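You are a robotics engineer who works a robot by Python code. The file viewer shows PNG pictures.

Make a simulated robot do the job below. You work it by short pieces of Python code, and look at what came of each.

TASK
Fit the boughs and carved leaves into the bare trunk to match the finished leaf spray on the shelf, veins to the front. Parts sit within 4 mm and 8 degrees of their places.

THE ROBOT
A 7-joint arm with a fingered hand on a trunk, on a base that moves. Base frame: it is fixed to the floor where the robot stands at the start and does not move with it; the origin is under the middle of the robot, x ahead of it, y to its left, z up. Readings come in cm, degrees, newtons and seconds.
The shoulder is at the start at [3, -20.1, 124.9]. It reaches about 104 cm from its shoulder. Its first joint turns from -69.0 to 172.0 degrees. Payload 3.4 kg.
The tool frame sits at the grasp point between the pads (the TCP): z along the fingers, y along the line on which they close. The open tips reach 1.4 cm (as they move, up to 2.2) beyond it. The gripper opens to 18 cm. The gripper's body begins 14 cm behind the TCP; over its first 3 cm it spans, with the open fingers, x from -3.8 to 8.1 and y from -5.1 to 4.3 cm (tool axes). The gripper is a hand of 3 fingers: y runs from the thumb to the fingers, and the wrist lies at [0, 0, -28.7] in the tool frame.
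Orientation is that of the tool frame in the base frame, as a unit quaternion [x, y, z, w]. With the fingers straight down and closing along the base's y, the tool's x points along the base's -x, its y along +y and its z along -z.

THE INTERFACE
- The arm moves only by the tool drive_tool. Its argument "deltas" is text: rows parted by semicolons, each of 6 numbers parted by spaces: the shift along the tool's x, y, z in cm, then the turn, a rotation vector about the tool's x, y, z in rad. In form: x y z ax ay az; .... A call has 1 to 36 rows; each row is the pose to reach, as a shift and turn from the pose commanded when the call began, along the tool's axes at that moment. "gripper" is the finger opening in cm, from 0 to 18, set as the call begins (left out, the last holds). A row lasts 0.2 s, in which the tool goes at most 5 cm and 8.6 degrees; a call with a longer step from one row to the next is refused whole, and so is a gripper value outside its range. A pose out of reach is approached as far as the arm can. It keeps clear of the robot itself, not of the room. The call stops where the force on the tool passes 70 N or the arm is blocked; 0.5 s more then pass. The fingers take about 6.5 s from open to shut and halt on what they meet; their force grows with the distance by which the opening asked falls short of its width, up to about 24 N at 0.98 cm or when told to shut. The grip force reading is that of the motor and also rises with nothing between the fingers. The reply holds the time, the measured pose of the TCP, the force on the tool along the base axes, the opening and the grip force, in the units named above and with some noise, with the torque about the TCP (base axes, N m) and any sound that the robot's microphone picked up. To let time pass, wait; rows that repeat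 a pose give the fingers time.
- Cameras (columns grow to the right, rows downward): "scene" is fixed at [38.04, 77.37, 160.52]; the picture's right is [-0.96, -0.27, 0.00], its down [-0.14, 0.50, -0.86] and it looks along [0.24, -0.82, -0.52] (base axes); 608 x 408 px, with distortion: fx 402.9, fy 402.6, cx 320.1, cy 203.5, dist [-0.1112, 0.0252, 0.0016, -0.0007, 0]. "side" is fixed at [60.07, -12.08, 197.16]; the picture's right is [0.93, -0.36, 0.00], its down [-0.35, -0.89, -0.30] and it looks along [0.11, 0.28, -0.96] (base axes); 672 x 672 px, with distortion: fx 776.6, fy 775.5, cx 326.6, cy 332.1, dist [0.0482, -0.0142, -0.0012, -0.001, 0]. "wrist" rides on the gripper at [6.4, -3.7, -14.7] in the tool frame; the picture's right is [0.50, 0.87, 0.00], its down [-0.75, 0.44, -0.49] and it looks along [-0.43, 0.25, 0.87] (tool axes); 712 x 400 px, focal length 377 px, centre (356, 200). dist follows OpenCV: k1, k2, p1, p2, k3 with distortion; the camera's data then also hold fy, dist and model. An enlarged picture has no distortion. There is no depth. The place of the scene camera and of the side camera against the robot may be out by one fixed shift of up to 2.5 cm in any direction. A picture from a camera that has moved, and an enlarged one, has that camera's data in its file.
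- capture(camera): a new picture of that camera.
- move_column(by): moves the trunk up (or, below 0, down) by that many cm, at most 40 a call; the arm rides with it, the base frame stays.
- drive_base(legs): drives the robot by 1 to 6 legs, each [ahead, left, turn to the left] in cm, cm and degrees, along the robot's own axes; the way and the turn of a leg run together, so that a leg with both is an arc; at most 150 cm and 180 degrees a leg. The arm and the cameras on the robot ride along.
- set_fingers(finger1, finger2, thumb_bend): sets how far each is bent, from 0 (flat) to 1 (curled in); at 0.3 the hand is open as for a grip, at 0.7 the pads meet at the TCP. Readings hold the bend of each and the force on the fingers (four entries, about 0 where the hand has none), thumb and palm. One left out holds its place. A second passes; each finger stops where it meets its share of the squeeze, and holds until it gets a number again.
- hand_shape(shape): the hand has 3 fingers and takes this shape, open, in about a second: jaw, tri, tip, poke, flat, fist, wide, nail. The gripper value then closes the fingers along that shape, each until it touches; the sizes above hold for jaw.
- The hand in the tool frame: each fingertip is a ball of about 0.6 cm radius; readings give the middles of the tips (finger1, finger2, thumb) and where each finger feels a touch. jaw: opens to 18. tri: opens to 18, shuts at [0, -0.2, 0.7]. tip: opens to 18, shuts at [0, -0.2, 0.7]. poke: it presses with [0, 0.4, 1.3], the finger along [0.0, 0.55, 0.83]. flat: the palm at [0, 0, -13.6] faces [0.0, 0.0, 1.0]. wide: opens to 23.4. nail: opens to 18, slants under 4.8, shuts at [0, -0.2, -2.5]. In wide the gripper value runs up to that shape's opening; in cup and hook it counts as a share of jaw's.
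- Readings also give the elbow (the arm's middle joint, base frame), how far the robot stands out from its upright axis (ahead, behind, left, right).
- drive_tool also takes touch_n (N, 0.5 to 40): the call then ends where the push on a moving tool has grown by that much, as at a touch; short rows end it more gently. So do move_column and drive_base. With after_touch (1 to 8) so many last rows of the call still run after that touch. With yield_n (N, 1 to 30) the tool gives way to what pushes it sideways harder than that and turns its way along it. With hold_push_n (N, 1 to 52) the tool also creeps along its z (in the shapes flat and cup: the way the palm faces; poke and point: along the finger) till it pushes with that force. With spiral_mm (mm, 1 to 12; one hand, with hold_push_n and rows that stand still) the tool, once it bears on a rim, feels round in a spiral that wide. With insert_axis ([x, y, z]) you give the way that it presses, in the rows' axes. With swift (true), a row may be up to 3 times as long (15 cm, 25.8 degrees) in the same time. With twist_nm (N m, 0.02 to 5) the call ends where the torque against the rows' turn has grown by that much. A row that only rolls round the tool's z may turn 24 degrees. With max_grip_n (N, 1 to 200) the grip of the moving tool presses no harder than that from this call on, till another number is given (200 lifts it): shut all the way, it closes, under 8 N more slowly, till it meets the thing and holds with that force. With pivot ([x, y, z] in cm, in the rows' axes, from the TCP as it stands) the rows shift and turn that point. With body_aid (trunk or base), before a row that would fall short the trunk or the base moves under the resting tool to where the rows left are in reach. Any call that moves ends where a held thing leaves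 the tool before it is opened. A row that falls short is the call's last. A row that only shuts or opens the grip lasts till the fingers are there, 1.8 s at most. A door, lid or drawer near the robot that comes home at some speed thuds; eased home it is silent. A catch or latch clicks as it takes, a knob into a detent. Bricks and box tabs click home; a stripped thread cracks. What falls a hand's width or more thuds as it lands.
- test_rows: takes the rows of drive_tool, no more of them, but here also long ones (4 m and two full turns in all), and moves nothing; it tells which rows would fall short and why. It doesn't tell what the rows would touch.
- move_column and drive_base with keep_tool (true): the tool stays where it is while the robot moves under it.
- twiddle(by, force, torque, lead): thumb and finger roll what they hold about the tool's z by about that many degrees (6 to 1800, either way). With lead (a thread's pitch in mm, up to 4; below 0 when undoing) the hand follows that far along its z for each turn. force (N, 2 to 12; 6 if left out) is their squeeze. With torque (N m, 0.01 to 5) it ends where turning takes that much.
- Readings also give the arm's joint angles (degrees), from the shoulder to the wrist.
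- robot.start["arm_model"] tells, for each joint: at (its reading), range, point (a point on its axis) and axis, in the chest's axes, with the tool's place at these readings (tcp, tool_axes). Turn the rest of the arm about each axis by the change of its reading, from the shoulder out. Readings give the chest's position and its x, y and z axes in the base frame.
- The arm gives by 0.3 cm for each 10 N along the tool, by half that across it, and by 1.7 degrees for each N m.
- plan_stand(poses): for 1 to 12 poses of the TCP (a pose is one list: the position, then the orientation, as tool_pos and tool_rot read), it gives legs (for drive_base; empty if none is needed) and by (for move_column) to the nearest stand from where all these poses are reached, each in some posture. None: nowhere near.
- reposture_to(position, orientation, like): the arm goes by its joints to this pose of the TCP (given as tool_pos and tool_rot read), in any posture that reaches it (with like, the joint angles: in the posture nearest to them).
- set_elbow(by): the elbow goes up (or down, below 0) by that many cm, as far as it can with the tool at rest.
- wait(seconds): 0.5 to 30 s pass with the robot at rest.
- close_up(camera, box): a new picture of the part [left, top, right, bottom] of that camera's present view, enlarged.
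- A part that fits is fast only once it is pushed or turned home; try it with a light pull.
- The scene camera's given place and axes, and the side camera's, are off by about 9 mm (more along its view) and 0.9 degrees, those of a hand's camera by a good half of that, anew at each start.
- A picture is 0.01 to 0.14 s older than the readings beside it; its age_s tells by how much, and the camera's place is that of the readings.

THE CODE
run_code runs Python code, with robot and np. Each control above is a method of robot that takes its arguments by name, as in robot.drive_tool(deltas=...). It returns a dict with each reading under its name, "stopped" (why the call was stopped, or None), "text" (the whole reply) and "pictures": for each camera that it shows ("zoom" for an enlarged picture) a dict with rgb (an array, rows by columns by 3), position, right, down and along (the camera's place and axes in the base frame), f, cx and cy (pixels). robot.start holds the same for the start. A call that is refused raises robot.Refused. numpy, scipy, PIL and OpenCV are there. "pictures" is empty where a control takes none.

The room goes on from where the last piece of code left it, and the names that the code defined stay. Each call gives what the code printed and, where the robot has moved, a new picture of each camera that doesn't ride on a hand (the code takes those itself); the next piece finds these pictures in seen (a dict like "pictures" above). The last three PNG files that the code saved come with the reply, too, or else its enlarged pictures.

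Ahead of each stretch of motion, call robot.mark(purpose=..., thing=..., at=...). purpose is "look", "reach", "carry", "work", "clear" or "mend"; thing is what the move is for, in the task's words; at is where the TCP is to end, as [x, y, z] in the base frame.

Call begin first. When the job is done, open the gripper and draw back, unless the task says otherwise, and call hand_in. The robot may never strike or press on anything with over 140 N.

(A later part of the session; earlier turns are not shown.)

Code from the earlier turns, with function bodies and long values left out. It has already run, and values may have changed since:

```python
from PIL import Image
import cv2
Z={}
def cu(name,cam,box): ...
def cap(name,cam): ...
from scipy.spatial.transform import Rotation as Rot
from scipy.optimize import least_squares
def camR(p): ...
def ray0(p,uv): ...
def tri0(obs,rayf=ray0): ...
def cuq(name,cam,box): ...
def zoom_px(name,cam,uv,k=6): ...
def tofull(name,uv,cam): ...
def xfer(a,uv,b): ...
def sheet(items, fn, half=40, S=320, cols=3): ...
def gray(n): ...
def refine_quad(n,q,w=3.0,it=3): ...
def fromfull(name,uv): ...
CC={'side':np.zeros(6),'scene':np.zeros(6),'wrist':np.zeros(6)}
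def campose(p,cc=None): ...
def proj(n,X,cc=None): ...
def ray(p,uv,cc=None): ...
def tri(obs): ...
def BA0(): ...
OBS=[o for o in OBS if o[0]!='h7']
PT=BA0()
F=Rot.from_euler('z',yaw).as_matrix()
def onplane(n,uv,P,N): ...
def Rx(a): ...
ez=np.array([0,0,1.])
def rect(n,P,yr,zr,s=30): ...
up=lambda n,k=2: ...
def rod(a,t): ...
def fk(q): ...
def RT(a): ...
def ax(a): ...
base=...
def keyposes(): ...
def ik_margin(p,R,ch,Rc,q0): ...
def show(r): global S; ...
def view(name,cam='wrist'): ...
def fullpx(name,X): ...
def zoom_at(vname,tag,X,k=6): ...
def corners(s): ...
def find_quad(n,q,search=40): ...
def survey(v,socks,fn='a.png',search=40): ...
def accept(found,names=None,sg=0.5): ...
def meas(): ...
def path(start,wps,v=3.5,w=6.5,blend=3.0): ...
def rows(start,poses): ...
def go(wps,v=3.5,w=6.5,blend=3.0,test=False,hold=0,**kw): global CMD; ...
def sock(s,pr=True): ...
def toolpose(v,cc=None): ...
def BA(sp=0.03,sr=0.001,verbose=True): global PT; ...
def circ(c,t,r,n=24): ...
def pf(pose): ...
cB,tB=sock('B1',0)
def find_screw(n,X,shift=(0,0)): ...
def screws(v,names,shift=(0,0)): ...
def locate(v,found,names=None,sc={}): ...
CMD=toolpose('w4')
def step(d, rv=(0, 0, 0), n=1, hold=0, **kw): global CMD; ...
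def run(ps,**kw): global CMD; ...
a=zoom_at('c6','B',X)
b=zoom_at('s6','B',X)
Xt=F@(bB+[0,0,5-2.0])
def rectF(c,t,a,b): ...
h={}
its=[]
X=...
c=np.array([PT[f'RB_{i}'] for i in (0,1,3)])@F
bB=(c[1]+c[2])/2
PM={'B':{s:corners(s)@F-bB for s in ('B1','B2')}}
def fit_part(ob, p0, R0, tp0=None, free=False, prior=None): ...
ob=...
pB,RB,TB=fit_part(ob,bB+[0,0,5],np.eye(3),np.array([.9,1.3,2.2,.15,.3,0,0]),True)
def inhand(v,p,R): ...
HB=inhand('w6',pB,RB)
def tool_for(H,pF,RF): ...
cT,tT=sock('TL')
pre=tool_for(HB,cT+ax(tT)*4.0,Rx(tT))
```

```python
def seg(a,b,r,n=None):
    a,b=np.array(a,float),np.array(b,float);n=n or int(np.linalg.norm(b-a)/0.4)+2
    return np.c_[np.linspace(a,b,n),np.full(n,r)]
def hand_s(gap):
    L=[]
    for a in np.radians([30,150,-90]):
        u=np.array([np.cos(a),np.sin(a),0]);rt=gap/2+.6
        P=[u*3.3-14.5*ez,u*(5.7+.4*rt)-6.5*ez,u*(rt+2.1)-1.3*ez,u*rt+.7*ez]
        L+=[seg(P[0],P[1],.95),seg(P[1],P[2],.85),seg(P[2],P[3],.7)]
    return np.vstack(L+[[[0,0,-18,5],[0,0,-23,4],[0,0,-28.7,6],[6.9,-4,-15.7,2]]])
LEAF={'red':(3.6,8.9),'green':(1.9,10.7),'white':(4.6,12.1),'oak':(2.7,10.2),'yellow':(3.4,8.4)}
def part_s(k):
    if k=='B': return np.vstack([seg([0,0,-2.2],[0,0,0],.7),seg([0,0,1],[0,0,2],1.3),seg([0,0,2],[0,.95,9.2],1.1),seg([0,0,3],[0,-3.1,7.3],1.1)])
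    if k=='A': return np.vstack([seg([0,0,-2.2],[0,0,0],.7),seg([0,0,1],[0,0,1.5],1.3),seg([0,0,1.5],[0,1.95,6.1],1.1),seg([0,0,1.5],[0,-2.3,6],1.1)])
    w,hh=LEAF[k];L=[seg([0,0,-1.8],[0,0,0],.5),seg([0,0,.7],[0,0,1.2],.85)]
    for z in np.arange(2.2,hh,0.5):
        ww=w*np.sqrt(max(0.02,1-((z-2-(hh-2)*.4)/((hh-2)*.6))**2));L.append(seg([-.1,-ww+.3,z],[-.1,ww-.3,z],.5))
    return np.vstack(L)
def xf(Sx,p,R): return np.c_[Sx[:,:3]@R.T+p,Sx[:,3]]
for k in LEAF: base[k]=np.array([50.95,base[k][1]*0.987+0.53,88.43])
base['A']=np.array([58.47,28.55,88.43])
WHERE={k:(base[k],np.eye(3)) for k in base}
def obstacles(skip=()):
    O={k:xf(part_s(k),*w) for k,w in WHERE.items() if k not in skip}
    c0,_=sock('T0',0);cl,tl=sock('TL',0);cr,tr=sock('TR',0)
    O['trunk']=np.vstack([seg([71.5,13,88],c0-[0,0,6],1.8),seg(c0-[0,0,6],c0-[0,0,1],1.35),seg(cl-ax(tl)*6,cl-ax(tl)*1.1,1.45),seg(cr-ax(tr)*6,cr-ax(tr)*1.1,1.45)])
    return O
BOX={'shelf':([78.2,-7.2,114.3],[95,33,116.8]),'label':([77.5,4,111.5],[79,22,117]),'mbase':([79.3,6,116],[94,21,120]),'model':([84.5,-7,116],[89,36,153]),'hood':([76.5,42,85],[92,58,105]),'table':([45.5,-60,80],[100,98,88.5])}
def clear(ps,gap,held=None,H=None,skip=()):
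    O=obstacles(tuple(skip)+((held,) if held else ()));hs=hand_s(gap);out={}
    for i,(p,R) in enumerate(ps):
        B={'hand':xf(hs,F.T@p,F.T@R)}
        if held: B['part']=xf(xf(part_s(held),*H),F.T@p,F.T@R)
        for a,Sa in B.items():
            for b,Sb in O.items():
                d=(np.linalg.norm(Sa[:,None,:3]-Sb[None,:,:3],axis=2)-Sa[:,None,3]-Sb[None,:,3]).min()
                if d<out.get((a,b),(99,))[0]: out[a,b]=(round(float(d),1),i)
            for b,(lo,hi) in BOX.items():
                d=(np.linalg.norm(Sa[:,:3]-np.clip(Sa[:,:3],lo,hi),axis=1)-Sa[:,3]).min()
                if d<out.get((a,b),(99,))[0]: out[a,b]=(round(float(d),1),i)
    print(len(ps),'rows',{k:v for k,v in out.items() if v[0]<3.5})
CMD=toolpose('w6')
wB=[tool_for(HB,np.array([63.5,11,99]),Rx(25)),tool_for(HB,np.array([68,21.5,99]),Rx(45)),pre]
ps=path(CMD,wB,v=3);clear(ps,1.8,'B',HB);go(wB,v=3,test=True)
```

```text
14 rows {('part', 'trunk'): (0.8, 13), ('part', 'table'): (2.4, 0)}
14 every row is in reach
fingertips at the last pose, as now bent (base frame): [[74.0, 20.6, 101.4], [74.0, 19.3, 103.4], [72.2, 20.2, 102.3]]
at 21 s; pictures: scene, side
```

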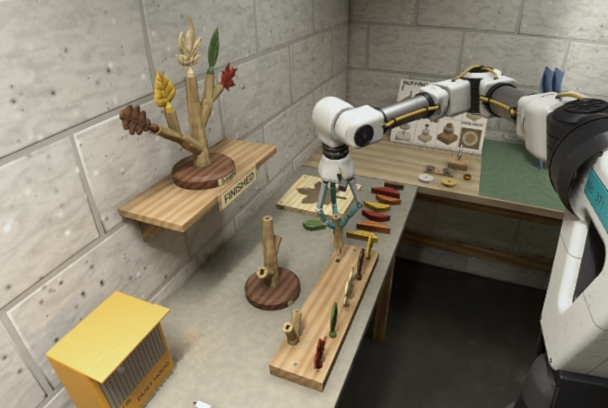

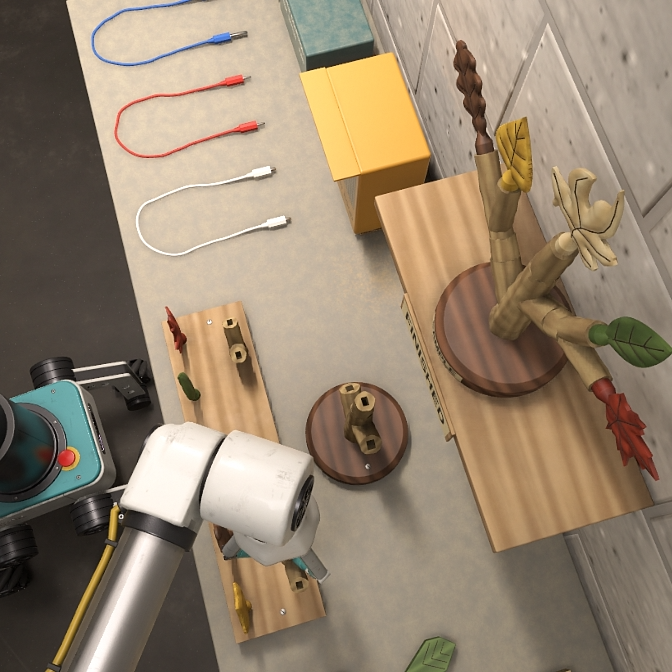

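```python
robot.mark(purpose='carry',thing='long bough',at=list(tool_for(HB,cT,Rx(tT))[0]))
go(wB,v=2.6,w=5)
f7=survey('w7',['T0','TL','TR','A1','A2'],search=30)
print('target',pf(pre),'cam',pf(toolpose('w7')))
view('c7','scene');view('s7','side');X=F@(cT+ax(tT)*5)
a=zoom_at('c7','B',X);b=zoom_at('s7','B',X);c=zoom_at('w7','ten',F@cT)
def mosaic(names,fn,H=500):
    Image.fromarray(np.hstack([cv2.resize(Z[n]['rgb'],None,fx=H/Z[n]['rgb'].shape[0],fy=H/Z[n]['rgb'].shape[0],interpolation=cv2.INTER_CUBIC)[:H] for n in names])).save(fn)
mosaic([a,b],'b.png');mosaic(['w7',c],'c.png',400)
```

```text
t 24.9 stop: None | posF [ 71.19  27.09 102.71] rvF [-54.67  -2.15   1.77] | F_F [-0.1  0.4  0. ] T_F [ 0.04  0.02 -0.02] | gap 1.7 grip 23.4 [24.9, 24.2, 0.0, 0.0, 19.5, 0.0]
   q [92.9, -2.0, -127.0, 71.9, 89.3, -108.4, 74.2] elbow [53.54, 18.97, 137.31] tips [[1.09, 0.78, 0.58], [-1.35, 0.94, 0.77], [-0.05, -0.93, 0.58]]
    ['touch: [[0.97, 0.73, 0.71], [-0.94, 0.77, 0.59], [-0.02, -0.69, 0.5]]', "joints allow a turn about the tool's z of: [100.0, -240.0]"]
T0 shift [33.9 20.5] shape 61.3 score 13
TL shift [  5.8 -16.3] shape 3.5 score 49
TR shift [-6.5 27.6] shape 11.2 score 5
target (array([ 71.216,  27.261, 102.689]), array([-55.04,  -2.28,   1.73])) cam (array([ 71.213,  27.165, 102.67 ]), array([-54.66,  -2.24,   1.86]))
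at 25 s; pictures: scene, side, a.png, b.png, c.png
```

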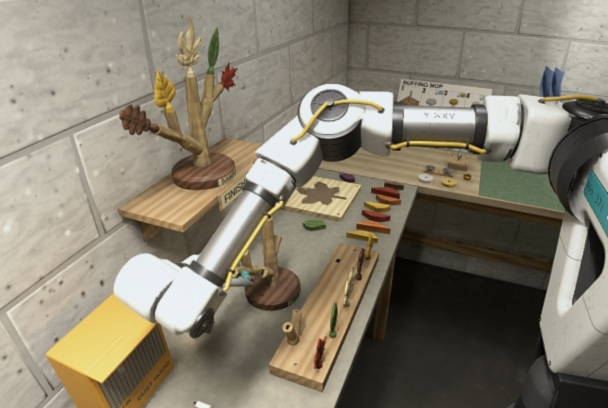

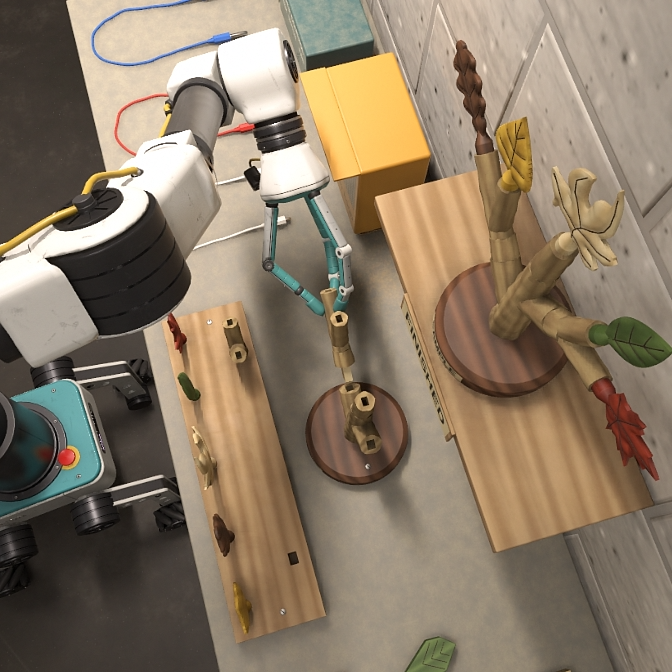

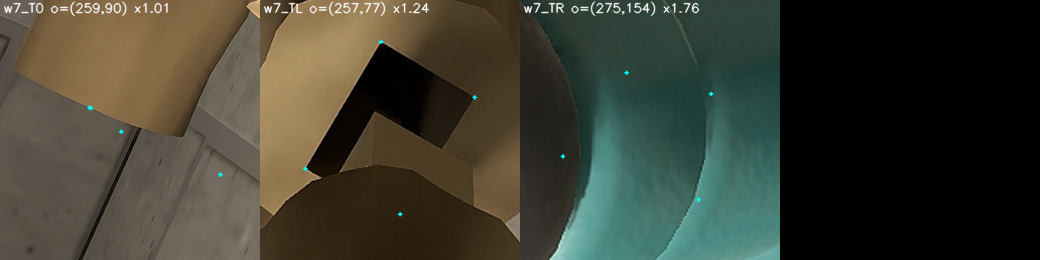

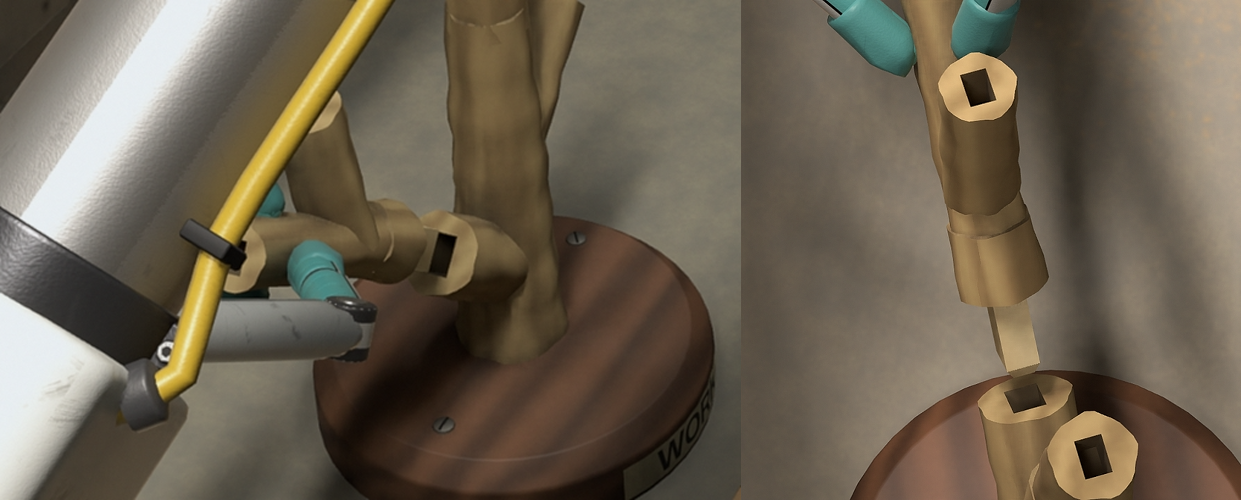

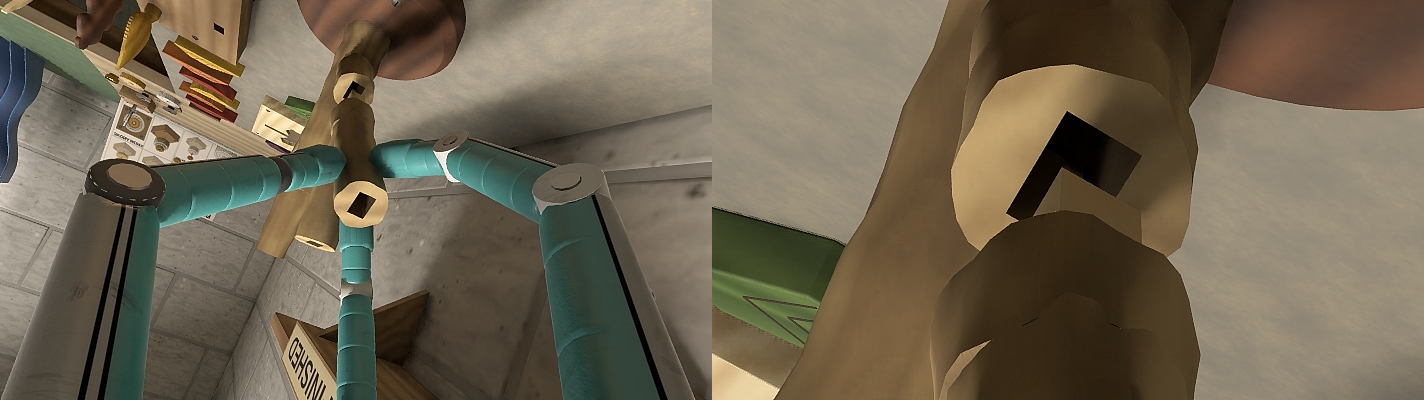

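```python
n,q=f7['TL']
for i in (0,1,3): OBS.append((f'TL_{i}',n,q[i],0.7))
PT['RB_2']=PT['RB_1']+PT['RB_3']-PT['RB_0']
n=zoom_at('w7','RB',corners('RB').mean(0));q,_,_=find_quad(n,proj(n,corners('RB')),25);accept({'RB':(n,q)});its=[(n,q.mean(0),q,50)]
BA(sp=0.09);print(pf(toolpose('w7')))
def partpose(v,H):
    pt,Rt=toolpose(v) if isinstance(v,str) else v
    return F.T@(pt+Rt@H[0]),F.T@Rt@H[1]
def tenon_pts(tp):
    sg=np.array([[-1,1],[1,1],[1,-1],[-1,-1]])/2;a,b,L,ch,Lc,x0,y0=tp
    return np.vstack([np.c_[sg*[a,b]+[x0,y0],np.full(4,-L)],np.c_[sg*[a-2*ch,b-2*ch]+[x0,y0],np.full(4,-L-Lc)]])
W=lambda X,p,R:(X@R.T+p)@F.T
p,R=partpose('w7',HB);h={}
for s,v in (('B1','w7'),('B2','w7'),('B2','s7')):
    X=W(PM['B'][s],p,R);n=zoom_at(v,s,X.mean(0));q,_,_=find_quad(n,proj(n,X),20);h[s,n]=q;print(n,(q-proj(n,X)).mean(0));its.append((n,q.mean(0),q,int(np.abs(q-q.mean(0)).max()*1.4)+5))
sheet(its,'a.png',S=260,cols=4)
X=W(tenon_pts(TB),p,R)
print(proj('w7_ten',X[:2]),proj('s7_B',X[[0,2,3]]))
sheet([('w7_ten',proj('w7_ten',X[:2]).mean(0),proj('w7_ten',X[:2]),75),('s7_B',proj('s7_B',X).mean(0),proj('s7_B',X[[0,2,3,6,7]]),50)],'b.png',S=600,cols=2)
```

```text
cost 26.5 438 sd wrist [0.029 0.024 0.075] [0.047 0.09  0.116] sd TL [0.06  0.073 0.074]
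side [ 0.087 -1.041  2.57 ] [ 0.63   0.191 -0.154]
scene [-0.953  1.272  0.665] [-0.266 -0.165 -0.139]
wrist [-0.059  0.121  0.635] [0.471 0.518 0.136]
w0 [ 0.092 -0.033 -0.012] [-0.025  0.013  0.051]
w1 [-0.076  0.016  0.013] [0.021 0.018 0.016]
w2 [-0.032  0.027  0.007] [ 0.036  0.001 -0.022]
w3 [-0.054 -0.058  0.011] [-0.018  0.042  0.024]
w4 [ 0.042  0.099 -0.115] [ 0.019 -0.044 -0.021]
w6 [ 0.086 -0.066 -0.001] [-0.015 -0.013  0.016]
w7 [ 0.024 -0.015  0.09 ] [-0.027  0.009 -0.015]
[('h3c', 2.1), ('w6_ten', 1.6)]
[('w3_tip0', [2.6, 2.0]), ('w3_tip1', [-0.3, -3.4]), ('w3_tip2', [-3.4, 0.5]), ('c3_tip0', [-0.0, -1.2]), ('c3_tip1', [0.7, 0.5]), ('c3_tip2', [0.4, 0.0])]
(array([ 71.233,  27.15 , 102.767]), array([-54.69,  -2.23,   1.85]))
w7_B1 [6.333 1.582]
w7_B2 [10.542  2.027]
s7_B2 [5.933 0.827]
[[348.764 168.285]
 [427.029 213.999]] [[341.773 469.412]
 [399.525 485.956]
 [355.364 498.236]]
at 25 s; pictures: a.png, b.png
```

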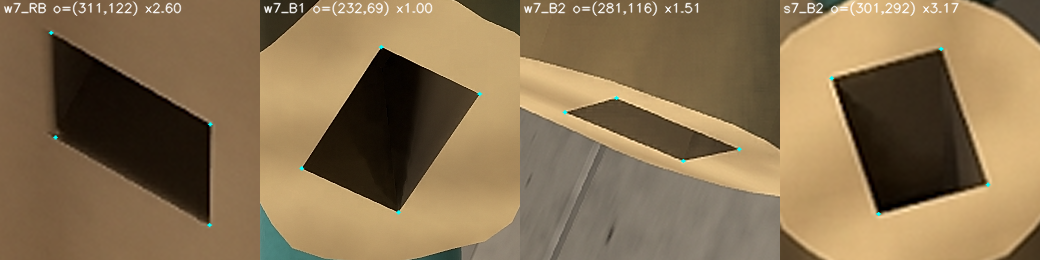

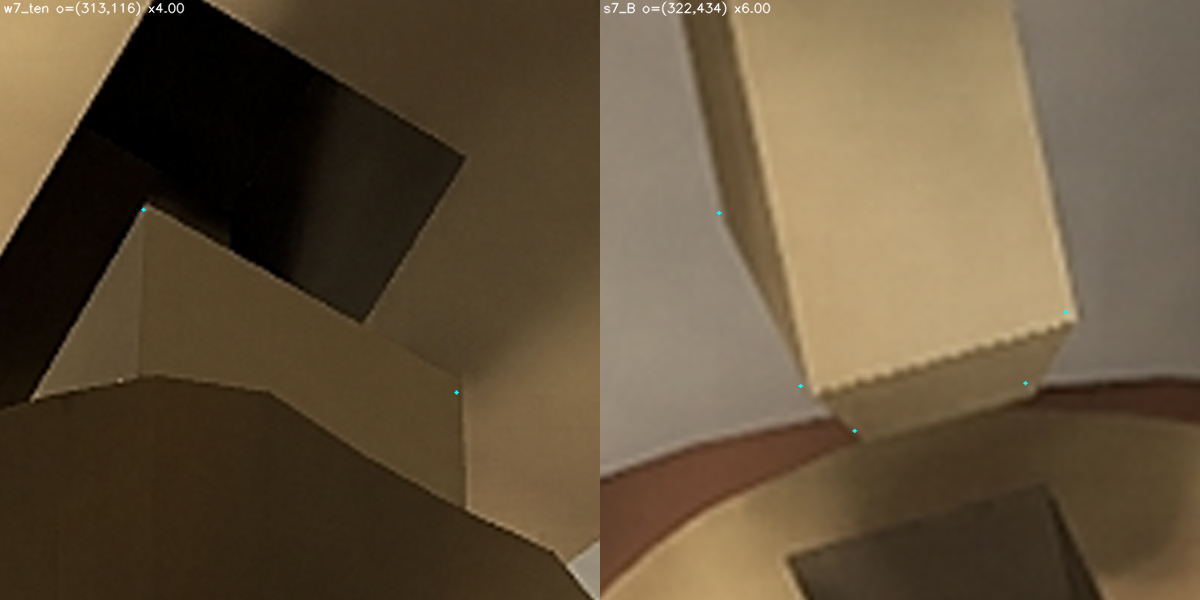

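```python
OBS=[o for o in OBS if not(o[1]=='w7_RB' and o[0] in('RB_3',))]
ob=[(PM['B'][s],n,q,1.0 if n[0]=='w' else 0.5) for (s,n),q in h.items()]+[(('t',0),'w7_ten',(313+146/4,116+203/4),1),(('t',1),'w7_ten',(313+463/4,116+376/4),1),(('t',2),'s7_B',(322+478/6,434+319/6),.7),(('t',3),'s7_B',(322+212/6,434+394/6),.7)]
pB,RB,_=fit_part(ob,p,R,TB)
def err(s,p,R,tp,c=None,t=None):
    if c is None: c,t=sock(s,0)
    tip=p+R@np.array([tp[5],tp[6],-tp[2]-tp[4]]);Rs=Rx(t) if np.isscalar(t) else t
    print('tip in socket frame',Rs.T@(tip-c),'base',Rs.T@(p-c),'rot',np.degrees(Rot.from_matrix(Rs.T@R).as_rotvec()))
err('TL',pB,RB,TB);HB2=inhand('w7',pB,RB);print(HB2[0],np.degrees(Rot.from_matrix(HB2[1]@HB[1].T).as_rotvec()))
cT,tT=sock('TL')
for d in (3.1,0): print(pf(tool_for(HB2,cT+ax(tT)*d,Rx(tT))))
```

```text
part [71.516 20.325 97.815] [-47.442   0.593   0.713] cost 6.9 max 1.7 sd [0.005 0.006 0.004] [0.034 0.047 0.046] []
tip in socket frame [ 0.044 -0.114  1.138] base [ 0.056 -0.16   3.935] rot [0.712 0.243 0.868]
[ 0.097 -0.118  8.436] [ 0.146  0.168 -0.747]
TL [71.46  17.5   95.071] ex [ 1.009  0.003 -0.003] ey [-0.002  0.939 -1.048] 1.407 tilt 48.2
(array([ 71.156,  26.698, 102.001]), array([-55.42,  -2.78,   1.12]))
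(array([71.156, 24.389, 99.933]), array([-55.42,  -2.78,   1.12]))
at 25 s; pictures: none, as the robot has not moved
```

```python
tT=48.0
CMD=toolpose('w7');HB=HB2
tg=tool_for(HB,cT+ax(tT)*3.0,Rx(tT))
go([tg],v=0.4)
def quads(v,items,search=20):
    out={}
    for s,X in items:
        n=zoom_at(v,s,X.mean(0))
        if n is None: continue
        q,_,sc=find_quad(n,proj(n,X),search);e=q-proj(n,X);print(n,'shift',e.mean(0).round(1),'shape',np.abs(e-e.mean(0)).max().round(1),'sc',round(sc));out[s]=(n,q)
    return out
def qs(ds): return [(n,q.mean(0),q,int(np.abs(q-q.mean(0)).max()*1.4)+5) for d in ds for n,q in d.values()]
view('w8');view('s8','side')
f8=quads('w8',[('RB',corners('RB'))],25);locate('w8',f8)
p,R=partpose('w8',HB)
h1=quads('w8',[(s,W(PM['B'][s],p,R)) for s in('B1','B2')]);h2=quads('s8',[('B2',W(PM['B']['B2'],p,R))])
X=W(tenon_pts(TB),p,R);zoom_at('w8','ten',F@cT);zoom_at('s8','ten',F@cT)
sheet(qs([f8,h1,h2]),'a.png',S=200,cols=4)
sheet([('w8_ten',proj('w8_ten',X[:2]).mean(0),proj('w8_ten',np.vstack([X[:2],corners('TL')[[0,1,3]]])),100),('s8_ten',proj('s8_ten',X).mean(0),proj('s8_ten',X[[0,2,3,6,7]]),50)],'b.png',S=600,cols=2)
print(pf(tg));err('TL',p,R,TB)
```

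```text
t 26.3 stop: None | posF [ 71.11  26.7  101.94] rvF [-55.57  -2.69   1.07] | F_F [-0.6 -0.5 -0.2] T_F [-0.01  0.02 -0.02] | gap 1.68 grip 23.9 [25.1, 24.6, 0.1, 0.0, 18.5, 0.0]
   q [92.0, -2.0, -127.7, 71.8, 88.5, -108.5, 75.5] elbow [53.51, 18.95, 136.15] tips [[1.09, 0.78, 0.58], [-1.37, 0.92, 0.59], [-0.03, -1.08, 0.68]]
    ['touch: [[0.84, 0.7, 0.71], [-1.05, 0.73, 0.58], [-0.07, -0.72, 0.64]]', "joints allow a turn about the tool's z of: [90.0, -240.0]"]
w8_RB shift [-8.   3.1] shape 0.5 sc 68
locate w8 cost 1.5 [ 0.105  0.046 -0.078] [ 0.024 -0.006  0.002] -> (array([ 71.107,  26.666, 101.912]), array([-55.57,  -2.74,   1.1 ]))
w8_B1 shift [-3.8 -2. ] shape 1.1 sc 115
w8_B2 shift [-4.3 -0.3] shape 0.7 sc 96
s8_B2 shift [-0.9  1.9] shape 0.2 sc 119
(array([ 71.156,  26.605, 101.959]), array([-55.27,  -2.78,   1.11]))
tip in socket frame [-0.056  0.028  0.222] base [-0.055  0.024  3.019] rot [-0.144  0.039 -0.002]
at 26 s; pictures: scene, side, a.png, b.png
```

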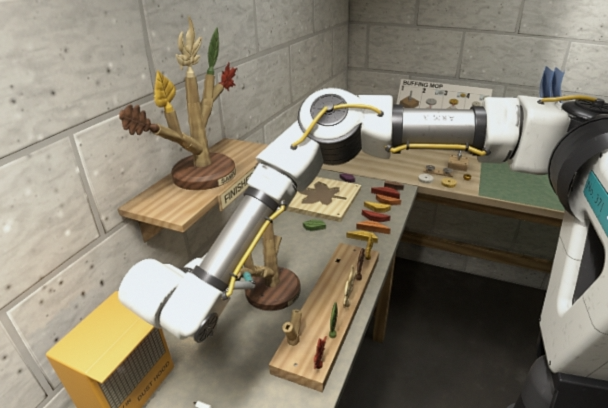

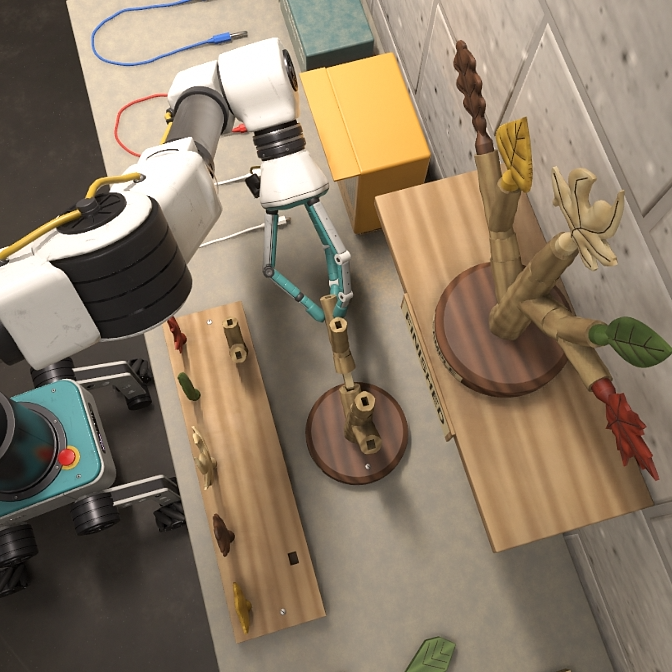

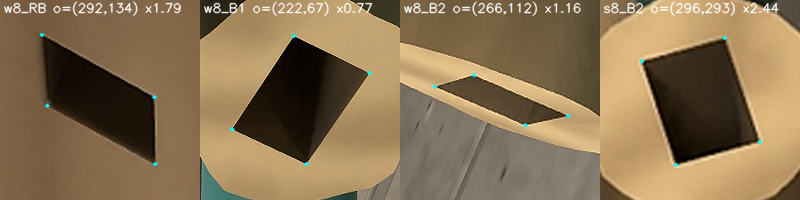

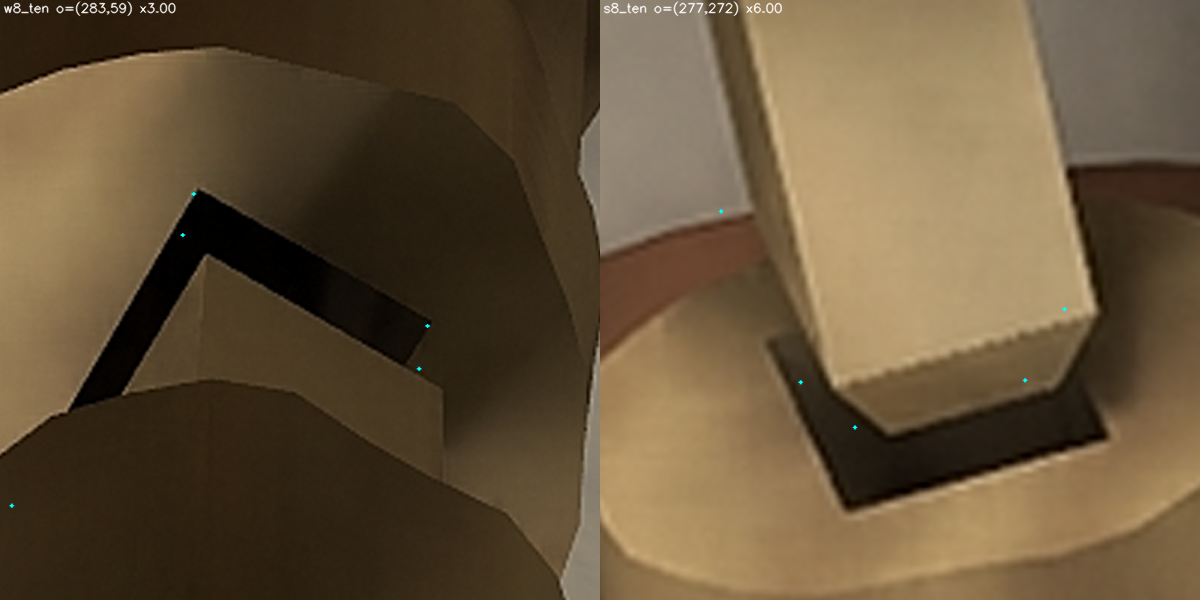

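```python
CMD=toolpose('w8')
robot.mark(purpose='work',thing='long bough',at=list(CMD[0]-F@ax(tT)*3.05))
r=step(-ax(tT)*3.05+[-0.02,0,0],n=12,touch_n=12)
def look(v,X,k=6,fn='a.png',kw=3):
    view('w'+v);view('s'+v,'side');view('c'+v,'scene')
    ns=[zoom_at('c'+v,'x',X,k),zoom_at('s'+v,'x',X,k)]
    mosaic([n for n in ns if n],fn,450)
    n=zoom_at('w'+v,'x',X,kw)
    Image.fromarray(Z[n or 'w'+v]['rgb']).save('b.png')
look('9',F@(cT+ax(tT)*3))
err('TL',*partpose('w9',HB),TB)
```

```text
t 29.8 stop: None | posF [71.03 24.47 99.86] rvF [-55.69  -2.61   0.99] | F_F [-0.6  1.5 -0.1] T_F [ 0.01  0.03 -0.04] | gap 1.69 grip 24.1 [25.4, 25.3, 0.1, 0.0, 17.8, 0.0]
   q [90.6, 0.2, -128.8, 73.2, 86.7, -106.8, 76.1] elbow [53.72, 17.22, 135.19] tips [[1.09, 0.78, 0.58], [-1.18, 0.74, 0.62], [-0.03, -1.08, 0.68]]
    ['touch: [[0.9, 0.65, 0.7], [-0.99, 0.79, 0.56], [-0.02, -0.78, 0.64]]']
tip in socket frame [ 0.008 -0.019 -2.719] base [ 0.01  -0.023  0.078] rot [-0.152  0.05  -0.047]
at 30 s; pictures: scene, side, a.png, b.png
```

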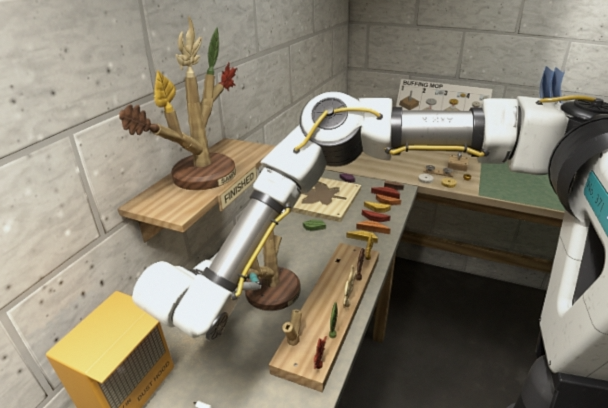

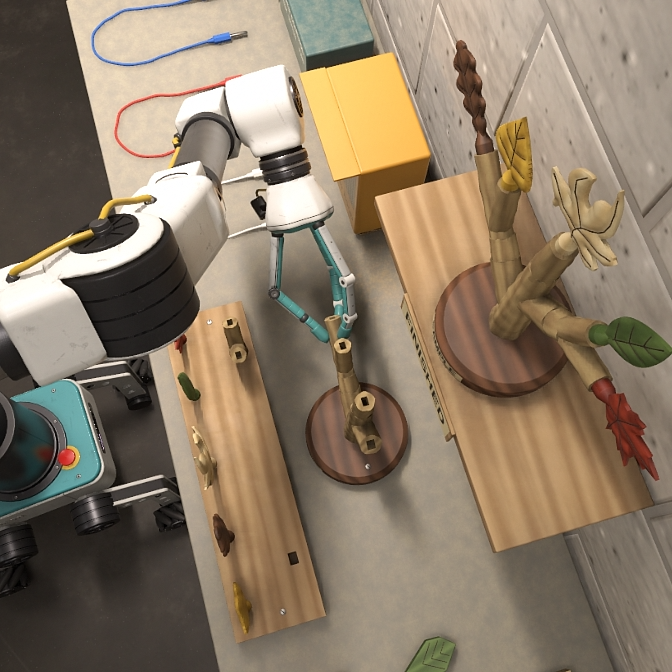

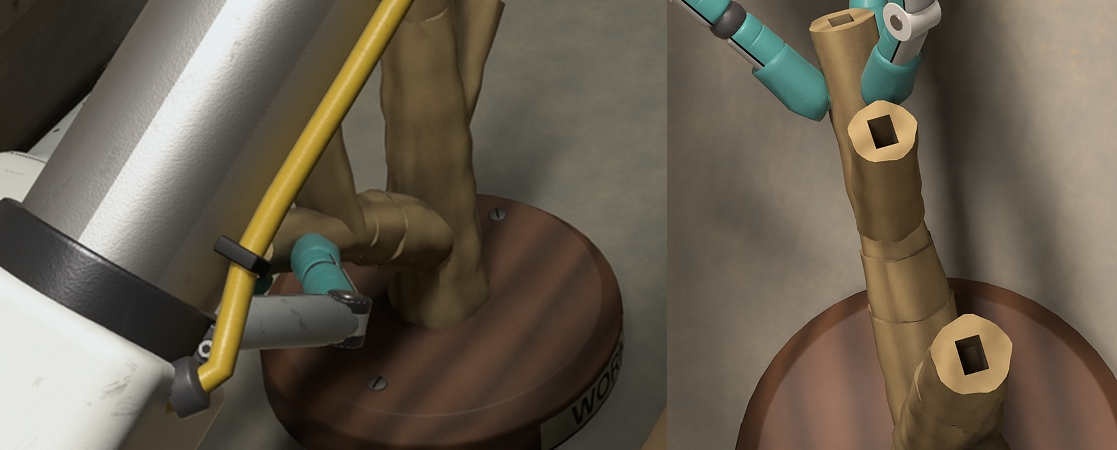

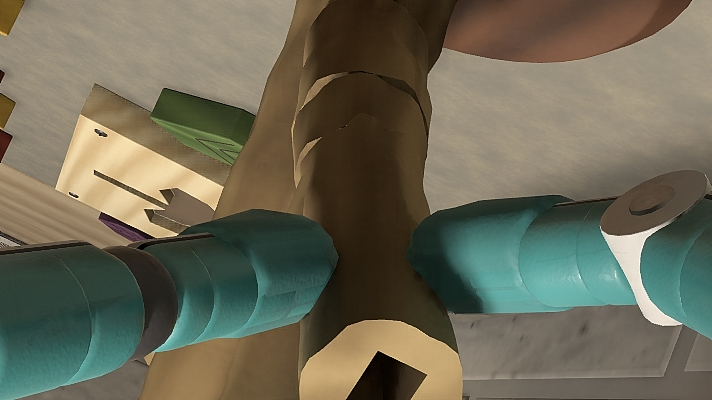

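```python
seat=CMD
r=step(-ax(tT)*0.8,n=5,touch_n=15);print(r['text'])
```

```text
t 31.1 stop: None | posF [71.07 24.41 99.74] rvF [-55.64  -2.78   1.07] | F_F [0.1 7.6 9.9] T_F [-0.05  0.01 -0.02] | gap 1.64 grip 24.0 [26.0, 27.3, 0.1, 0.1, 18.1, 0.0]
   q [91.1, 0.1, -130.0, 73.5, 87.4, -105.7, 76.2] elbow [53.77, 17.16, 135.25] tips [[1.11, 0.75, 0.61], [-1.33, 0.9, 0.56], [-0.03, -1.08, 0.68]]
    ['touch: [[0.77, 0.65, 0.63], [-1.06, 0.75, 0.64], [0.07, -0.82, 0.59]]']
t: 31.1
tool_pos: [72.99, 17.87, 99.74]
tool_rot: [0.647, 0.603, -0.329, 0.332]
contact_force: [0.8, 7.6, 9.9]
ft_torque: [-0.05, 0.01, -0.02]
finger_gap: 1.64
grip_force: 24.0
shape: jaw
bend: [0.67, 0.66, 0.67]
finger forces: [26.0, 27.3, 0.1, 0.1, 18.1, 0.0]
fingertips: [[1.11, 0.75, 0.61], [-1.33, 0.9, 0.56], [-0.03, -1.08, 0.68]]
touch: [[0.77, 0.65, 0.63], [-1.06, 0.75, 0.64], [0.07, -0.82, 0.59]]
joint angles: [91.1, 0.1, -130.0, 73.5, 87.4, -105.7, 76.2]
elbow: [53.77, 17.16, 135.25]
joints allow a turn about the tool's z of: [90.0, -240.0]
trunk travel left (down, up): [-47.6, 6.6]
robot x, y, heading: [12.78, 34.59, 0.2]
stands out: [65.5, 27.8, 26.2, 27.2]
chest position: [13.28, 35.02, 136.99]
chest axes: [[1.0, 0.0061, -0.0048], [-0.0061, 1.0, -0.0007], [0.0048, 0.0008, 1.0]]
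at 31 s; pictures: scene, side
```

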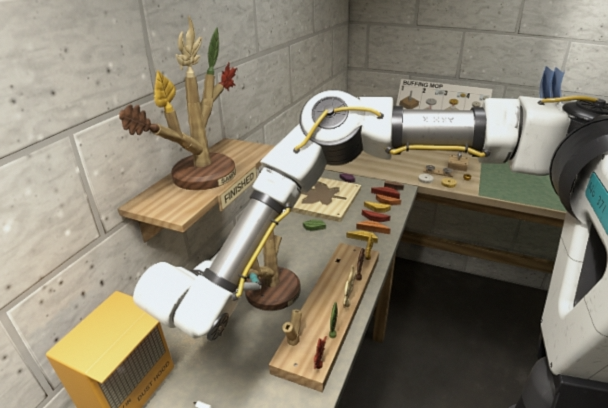

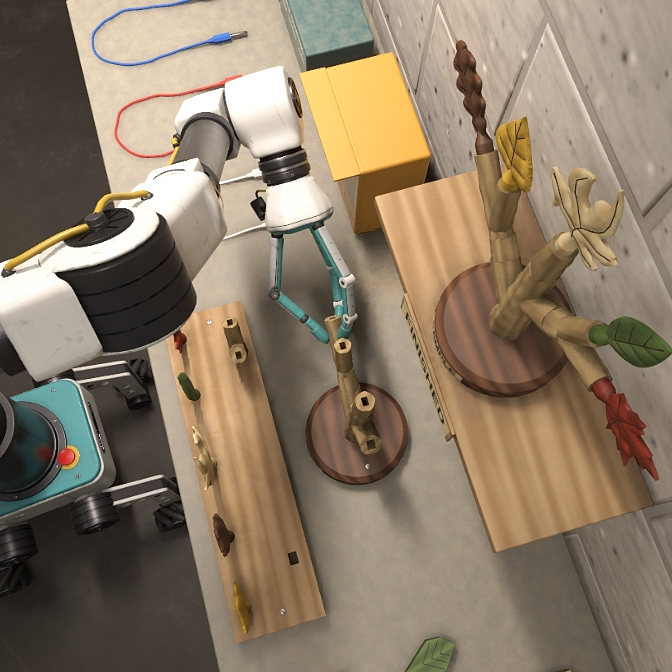

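```python
def sideB2(tag):
    view(tag,'side');X=W(PM['B']['B2'],cT,Rx(tT));return quads(tag,[('B2',X)])
sideB2('s10')
r=step(-ax(tT)*0.4,n=2,touch_n=12);sideB2('s11')
r=step(ax(tT)*1.55,n=5);sideB2('s12')
Image.fromarray(Z['s12_B2']['rgb']).save('a.png')
```

```text
s10_B2 shift [-5.6 -4.1] shape 0.3 sc 110
t 31.7 stop: None | posF [71.   24.41 99.7 ] rvF [-55.81  -2.96   0.99] | F_F [ 0.8 11.3 13. ] T_F [-0.05 -0.   -0.01] | gap 1.67 grip 24.3 [26.5, 28.1, 0.1, 0.0, 18.4, 0.1]
   q [91.0, 0.1, -130.0, 73.4, 87.3, -105.6, 76.1] elbow [53.77, 17.16, 135.25] tips [[1.18, 0.78, 0.59], [-1.33, 0.9, 0.56], [-0.03, -1.08, 0.68]]
    ['touch: [[0.75, 0.74, 0.56], [-0.94, 0.77, 0.53], [0.02, -0.77, 0.59]]']
s11_B2 shift [-5.1 -4.4] shape 0.3 sc 111
t 33.2 stop: None | posF [71.02 24.4  99.96] rvF [-55.51  -2.6    1.08] | F_F [ 0.7 -0.7 -1.1] T_F [0.07 0.02 0.  ] | gap 1.64 grip 23.2 [26.9, 25.3, 0.1, 0.1, 16.6, 0.1]
   q [91.3, 0.0, -129.5, 73.5, 87.7, -106.3, 76.2] elbow [53.76, 17.35, 135.95] tips [[1.18, 0.78, 0.59], [-1.32, 0.77, 0.49], [0.06, -1.12, 0.65]]
    ['touch: [[0.78, 0.57, 0.6], [-0.96, 0.89, 0.57], [0.04, -0.82, 0.66]]']
s12_B2 shift [-4.9  1.9] shape 0.4 sc 115
at 33 s; pictures: scene, side, a.png
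```

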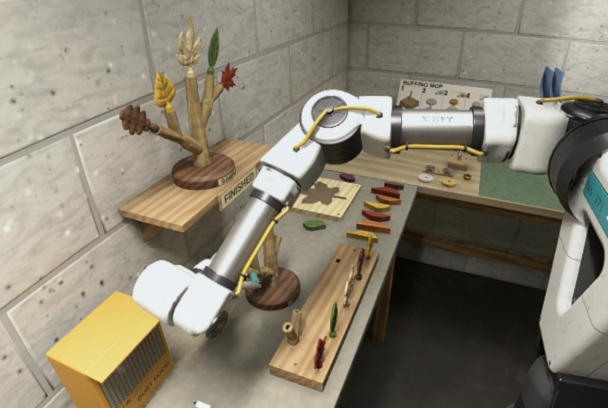

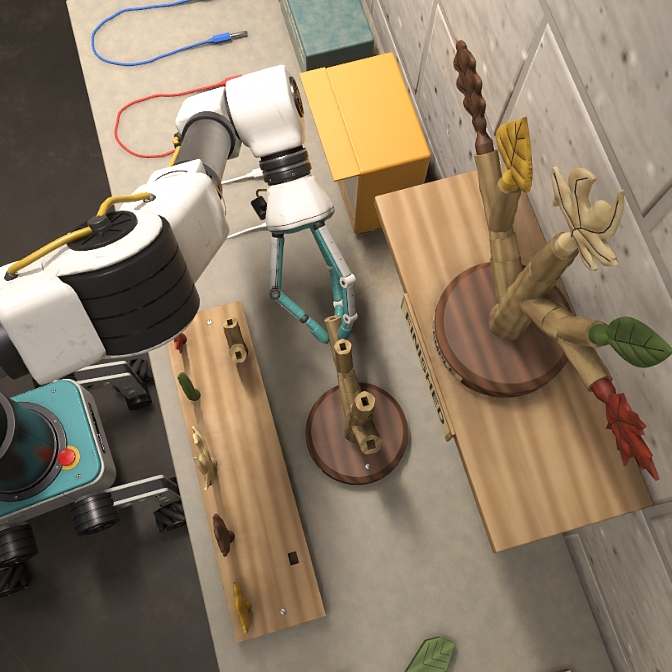

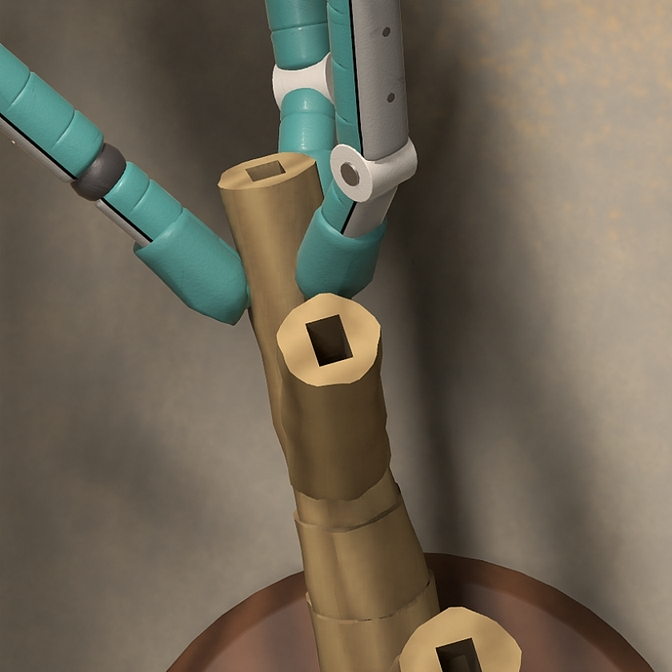

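```python
r=step(ax(tT)*0.35,n=2);sideB2('s13')
mosaic(['s11_B2','s13_B2'],'a.png',672)
```

```text
t 34.0 stop: None | posF [ 71.14  24.86 100.21] rvF [-55.5   -2.6    0.91] | F_F [-0.9  0.  -0.6] T_F [ 0.03  0.03 -0.08] | gap 1.64 grip 24.6 [26.6, 25.5, 0.0, 0.0, 17.1, 0.0]
   q [91.3, -0.5, -129.2, 72.9, 87.8, -106.7, 75.9] elbow [53.59, 17.75, 135.84] tips [[1.18, 0.78, 0.59], [-1.32, 0.77, 0.49], [0.06, -1.12, 0.65]]
    ['touch: [[0.78, 0.56, 0.63], [-1.0, 0.73, 0.59], [-0.01, -0.78, 0.71]]']
s13_B2 shift [ -8.8 -26.3] shape 6.5 sc 54
at 34 s; pictures: scene, side, a.png
```

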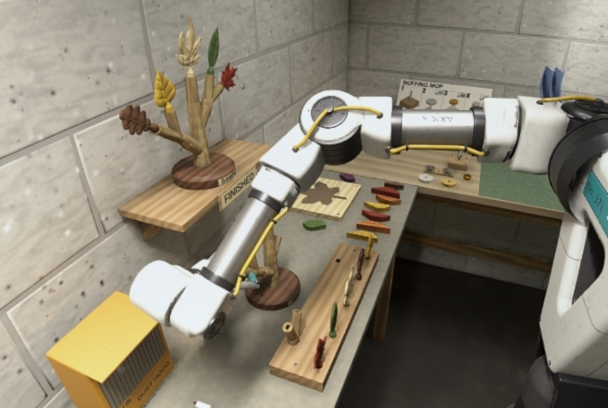

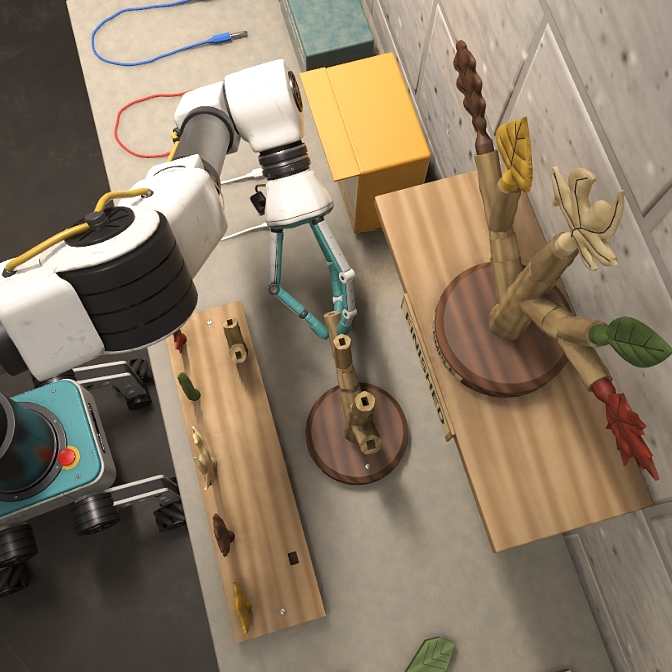

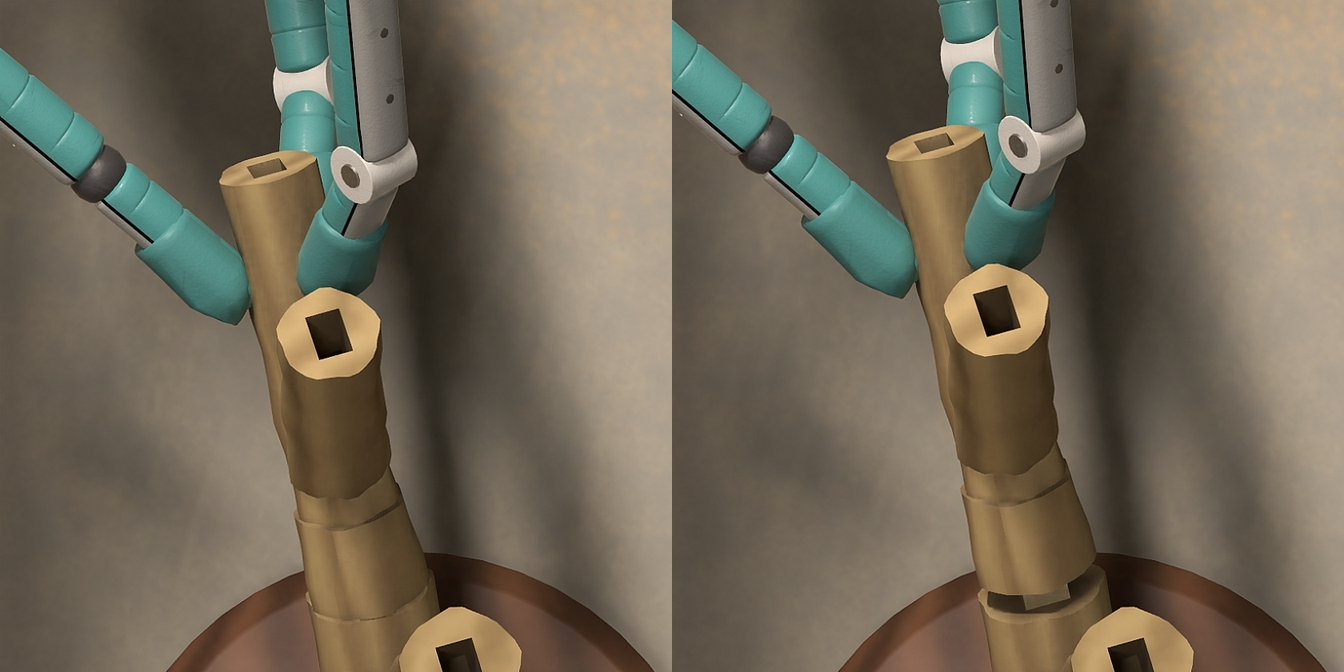

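```python
def along(c0,a,ds): return [(c0[0]+F@a*d,c0[1]) for d in ds]
robot.mark(purpose='work',thing='long bough',at=list(seat[0]))
r=run(along(seat,ax(tT),[1.1,1.7,2.3,2.8,3.0]))
r=run(along(seat,ax(tT),[2.75,2.5,2.2,1.8,1.4,1.0,0.6,0.3,0,-0.3,-0.6,-0.9,-1.2,-1.5,-1.5,-1.5]),touch_n=24)
sideB2('s14');Image.fromarray(Z['s14_B2']['rgb']).save('a.png')
```

```text
t 35.3 stop: None | posF [ 71.05  26.41 101.83] rvF [-55.5   -2.6    0.91] | F_F [-0.2 -1.7 -0.6] T_F [0.03 0.01 0.  ] | gap 1.62 grip 24.0 [26.7, 25.3, 0.1, 0.0, 16.4, 0.0]
   q [92.0, -1.9, -127.9, 72.0, 88.6, -108.3, 75.5] elbow [53.66, 18.77, 135.95] tips [[1.18, 0.78, 0.59], [-1.32, 0.77, 0.49], [0.06, -1.12, 0.65]]
    ['touch: [[0.77, 0.69, 0.66], [-1.01, 0.65, 0.62], [-0.02, -0.79, 0.64]]']
t 37.4 stop: stopped in row 10: the held thing left the tool; the commanded pose is now the measured one | posF [71.09 24.22 99.92] rvF [-55.54  -2.69   0.99] | F_F [-0.2  0.4  0.9] T_F [-0.01  0.03 -0.02] | gap 0.69 grip 0.1 [0.0, 0.0, 0.1, 0.1, 0.0, 0.1]
   q [90.8, 0.3, -128.9, 73.5, 86.8, -106.7, 76.2] elbow [53.63, 16.82, 135.46] tips [[0.86, 0.15, 0.59], [-0.81, 0.42, 0.74], [-0.01, -0.35, 0.52]]
    ['stopped in row 10: the held thing left the tool; the commanded pose is now the measured one']
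s14_B2 shift [-19.6 -21.3] shape 20.6 sc 3
at 38 s; pictures: scene, side, a.png
```

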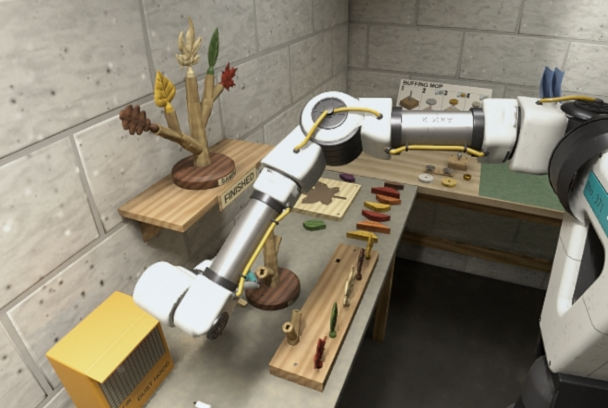

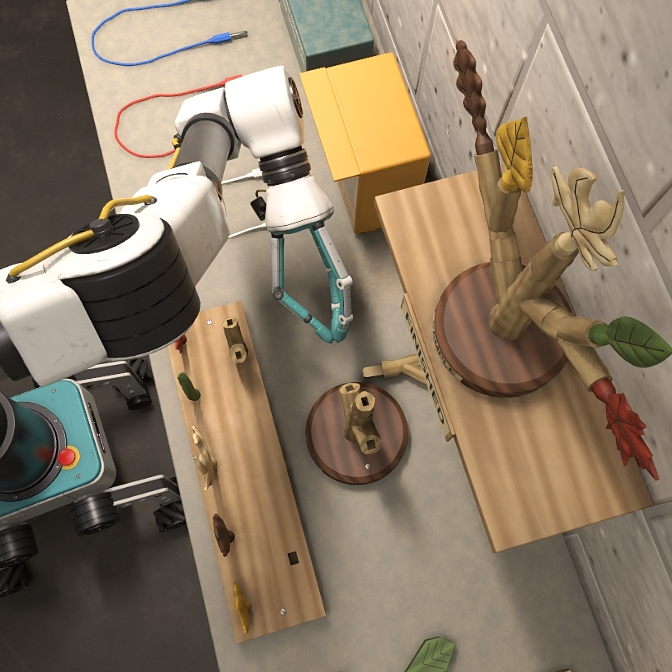

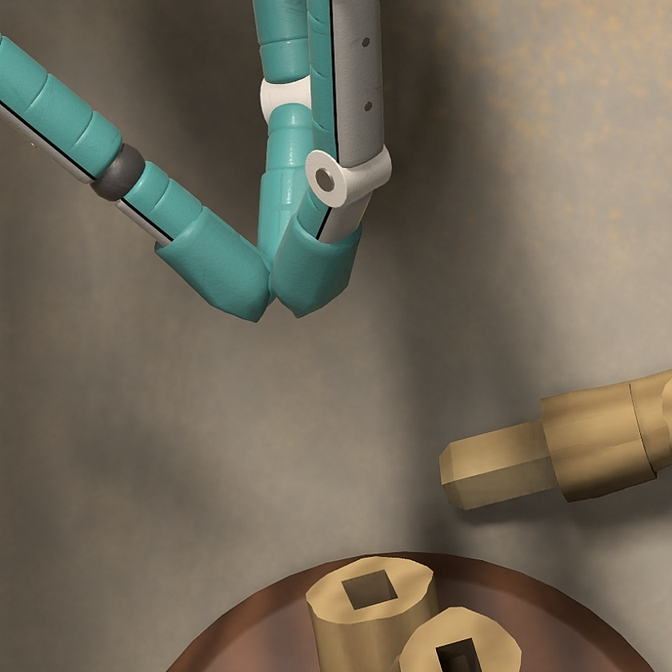

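```python
view('w15');view('s15','side');view('c15','scene')
X=onplane('s14_B2',(660,430),[0,0,87],ez);print(F.T@X)
a=zoom_at('c15','x',X,5);b=zoom_at('s15','x',X,6);print(fullpx('w15',X))
Image.fromarray(up(a)).save('a.png');Image.fromarray(Z[b]['rgb']).save('b.png');Image.fromarray(Z['w15']['rgb']).save('c.png')
```

```text
[80.125 21.164 87.   ]
[544.919  55.504]
at 38 s; pictures: a.png, b.png, c.png
```

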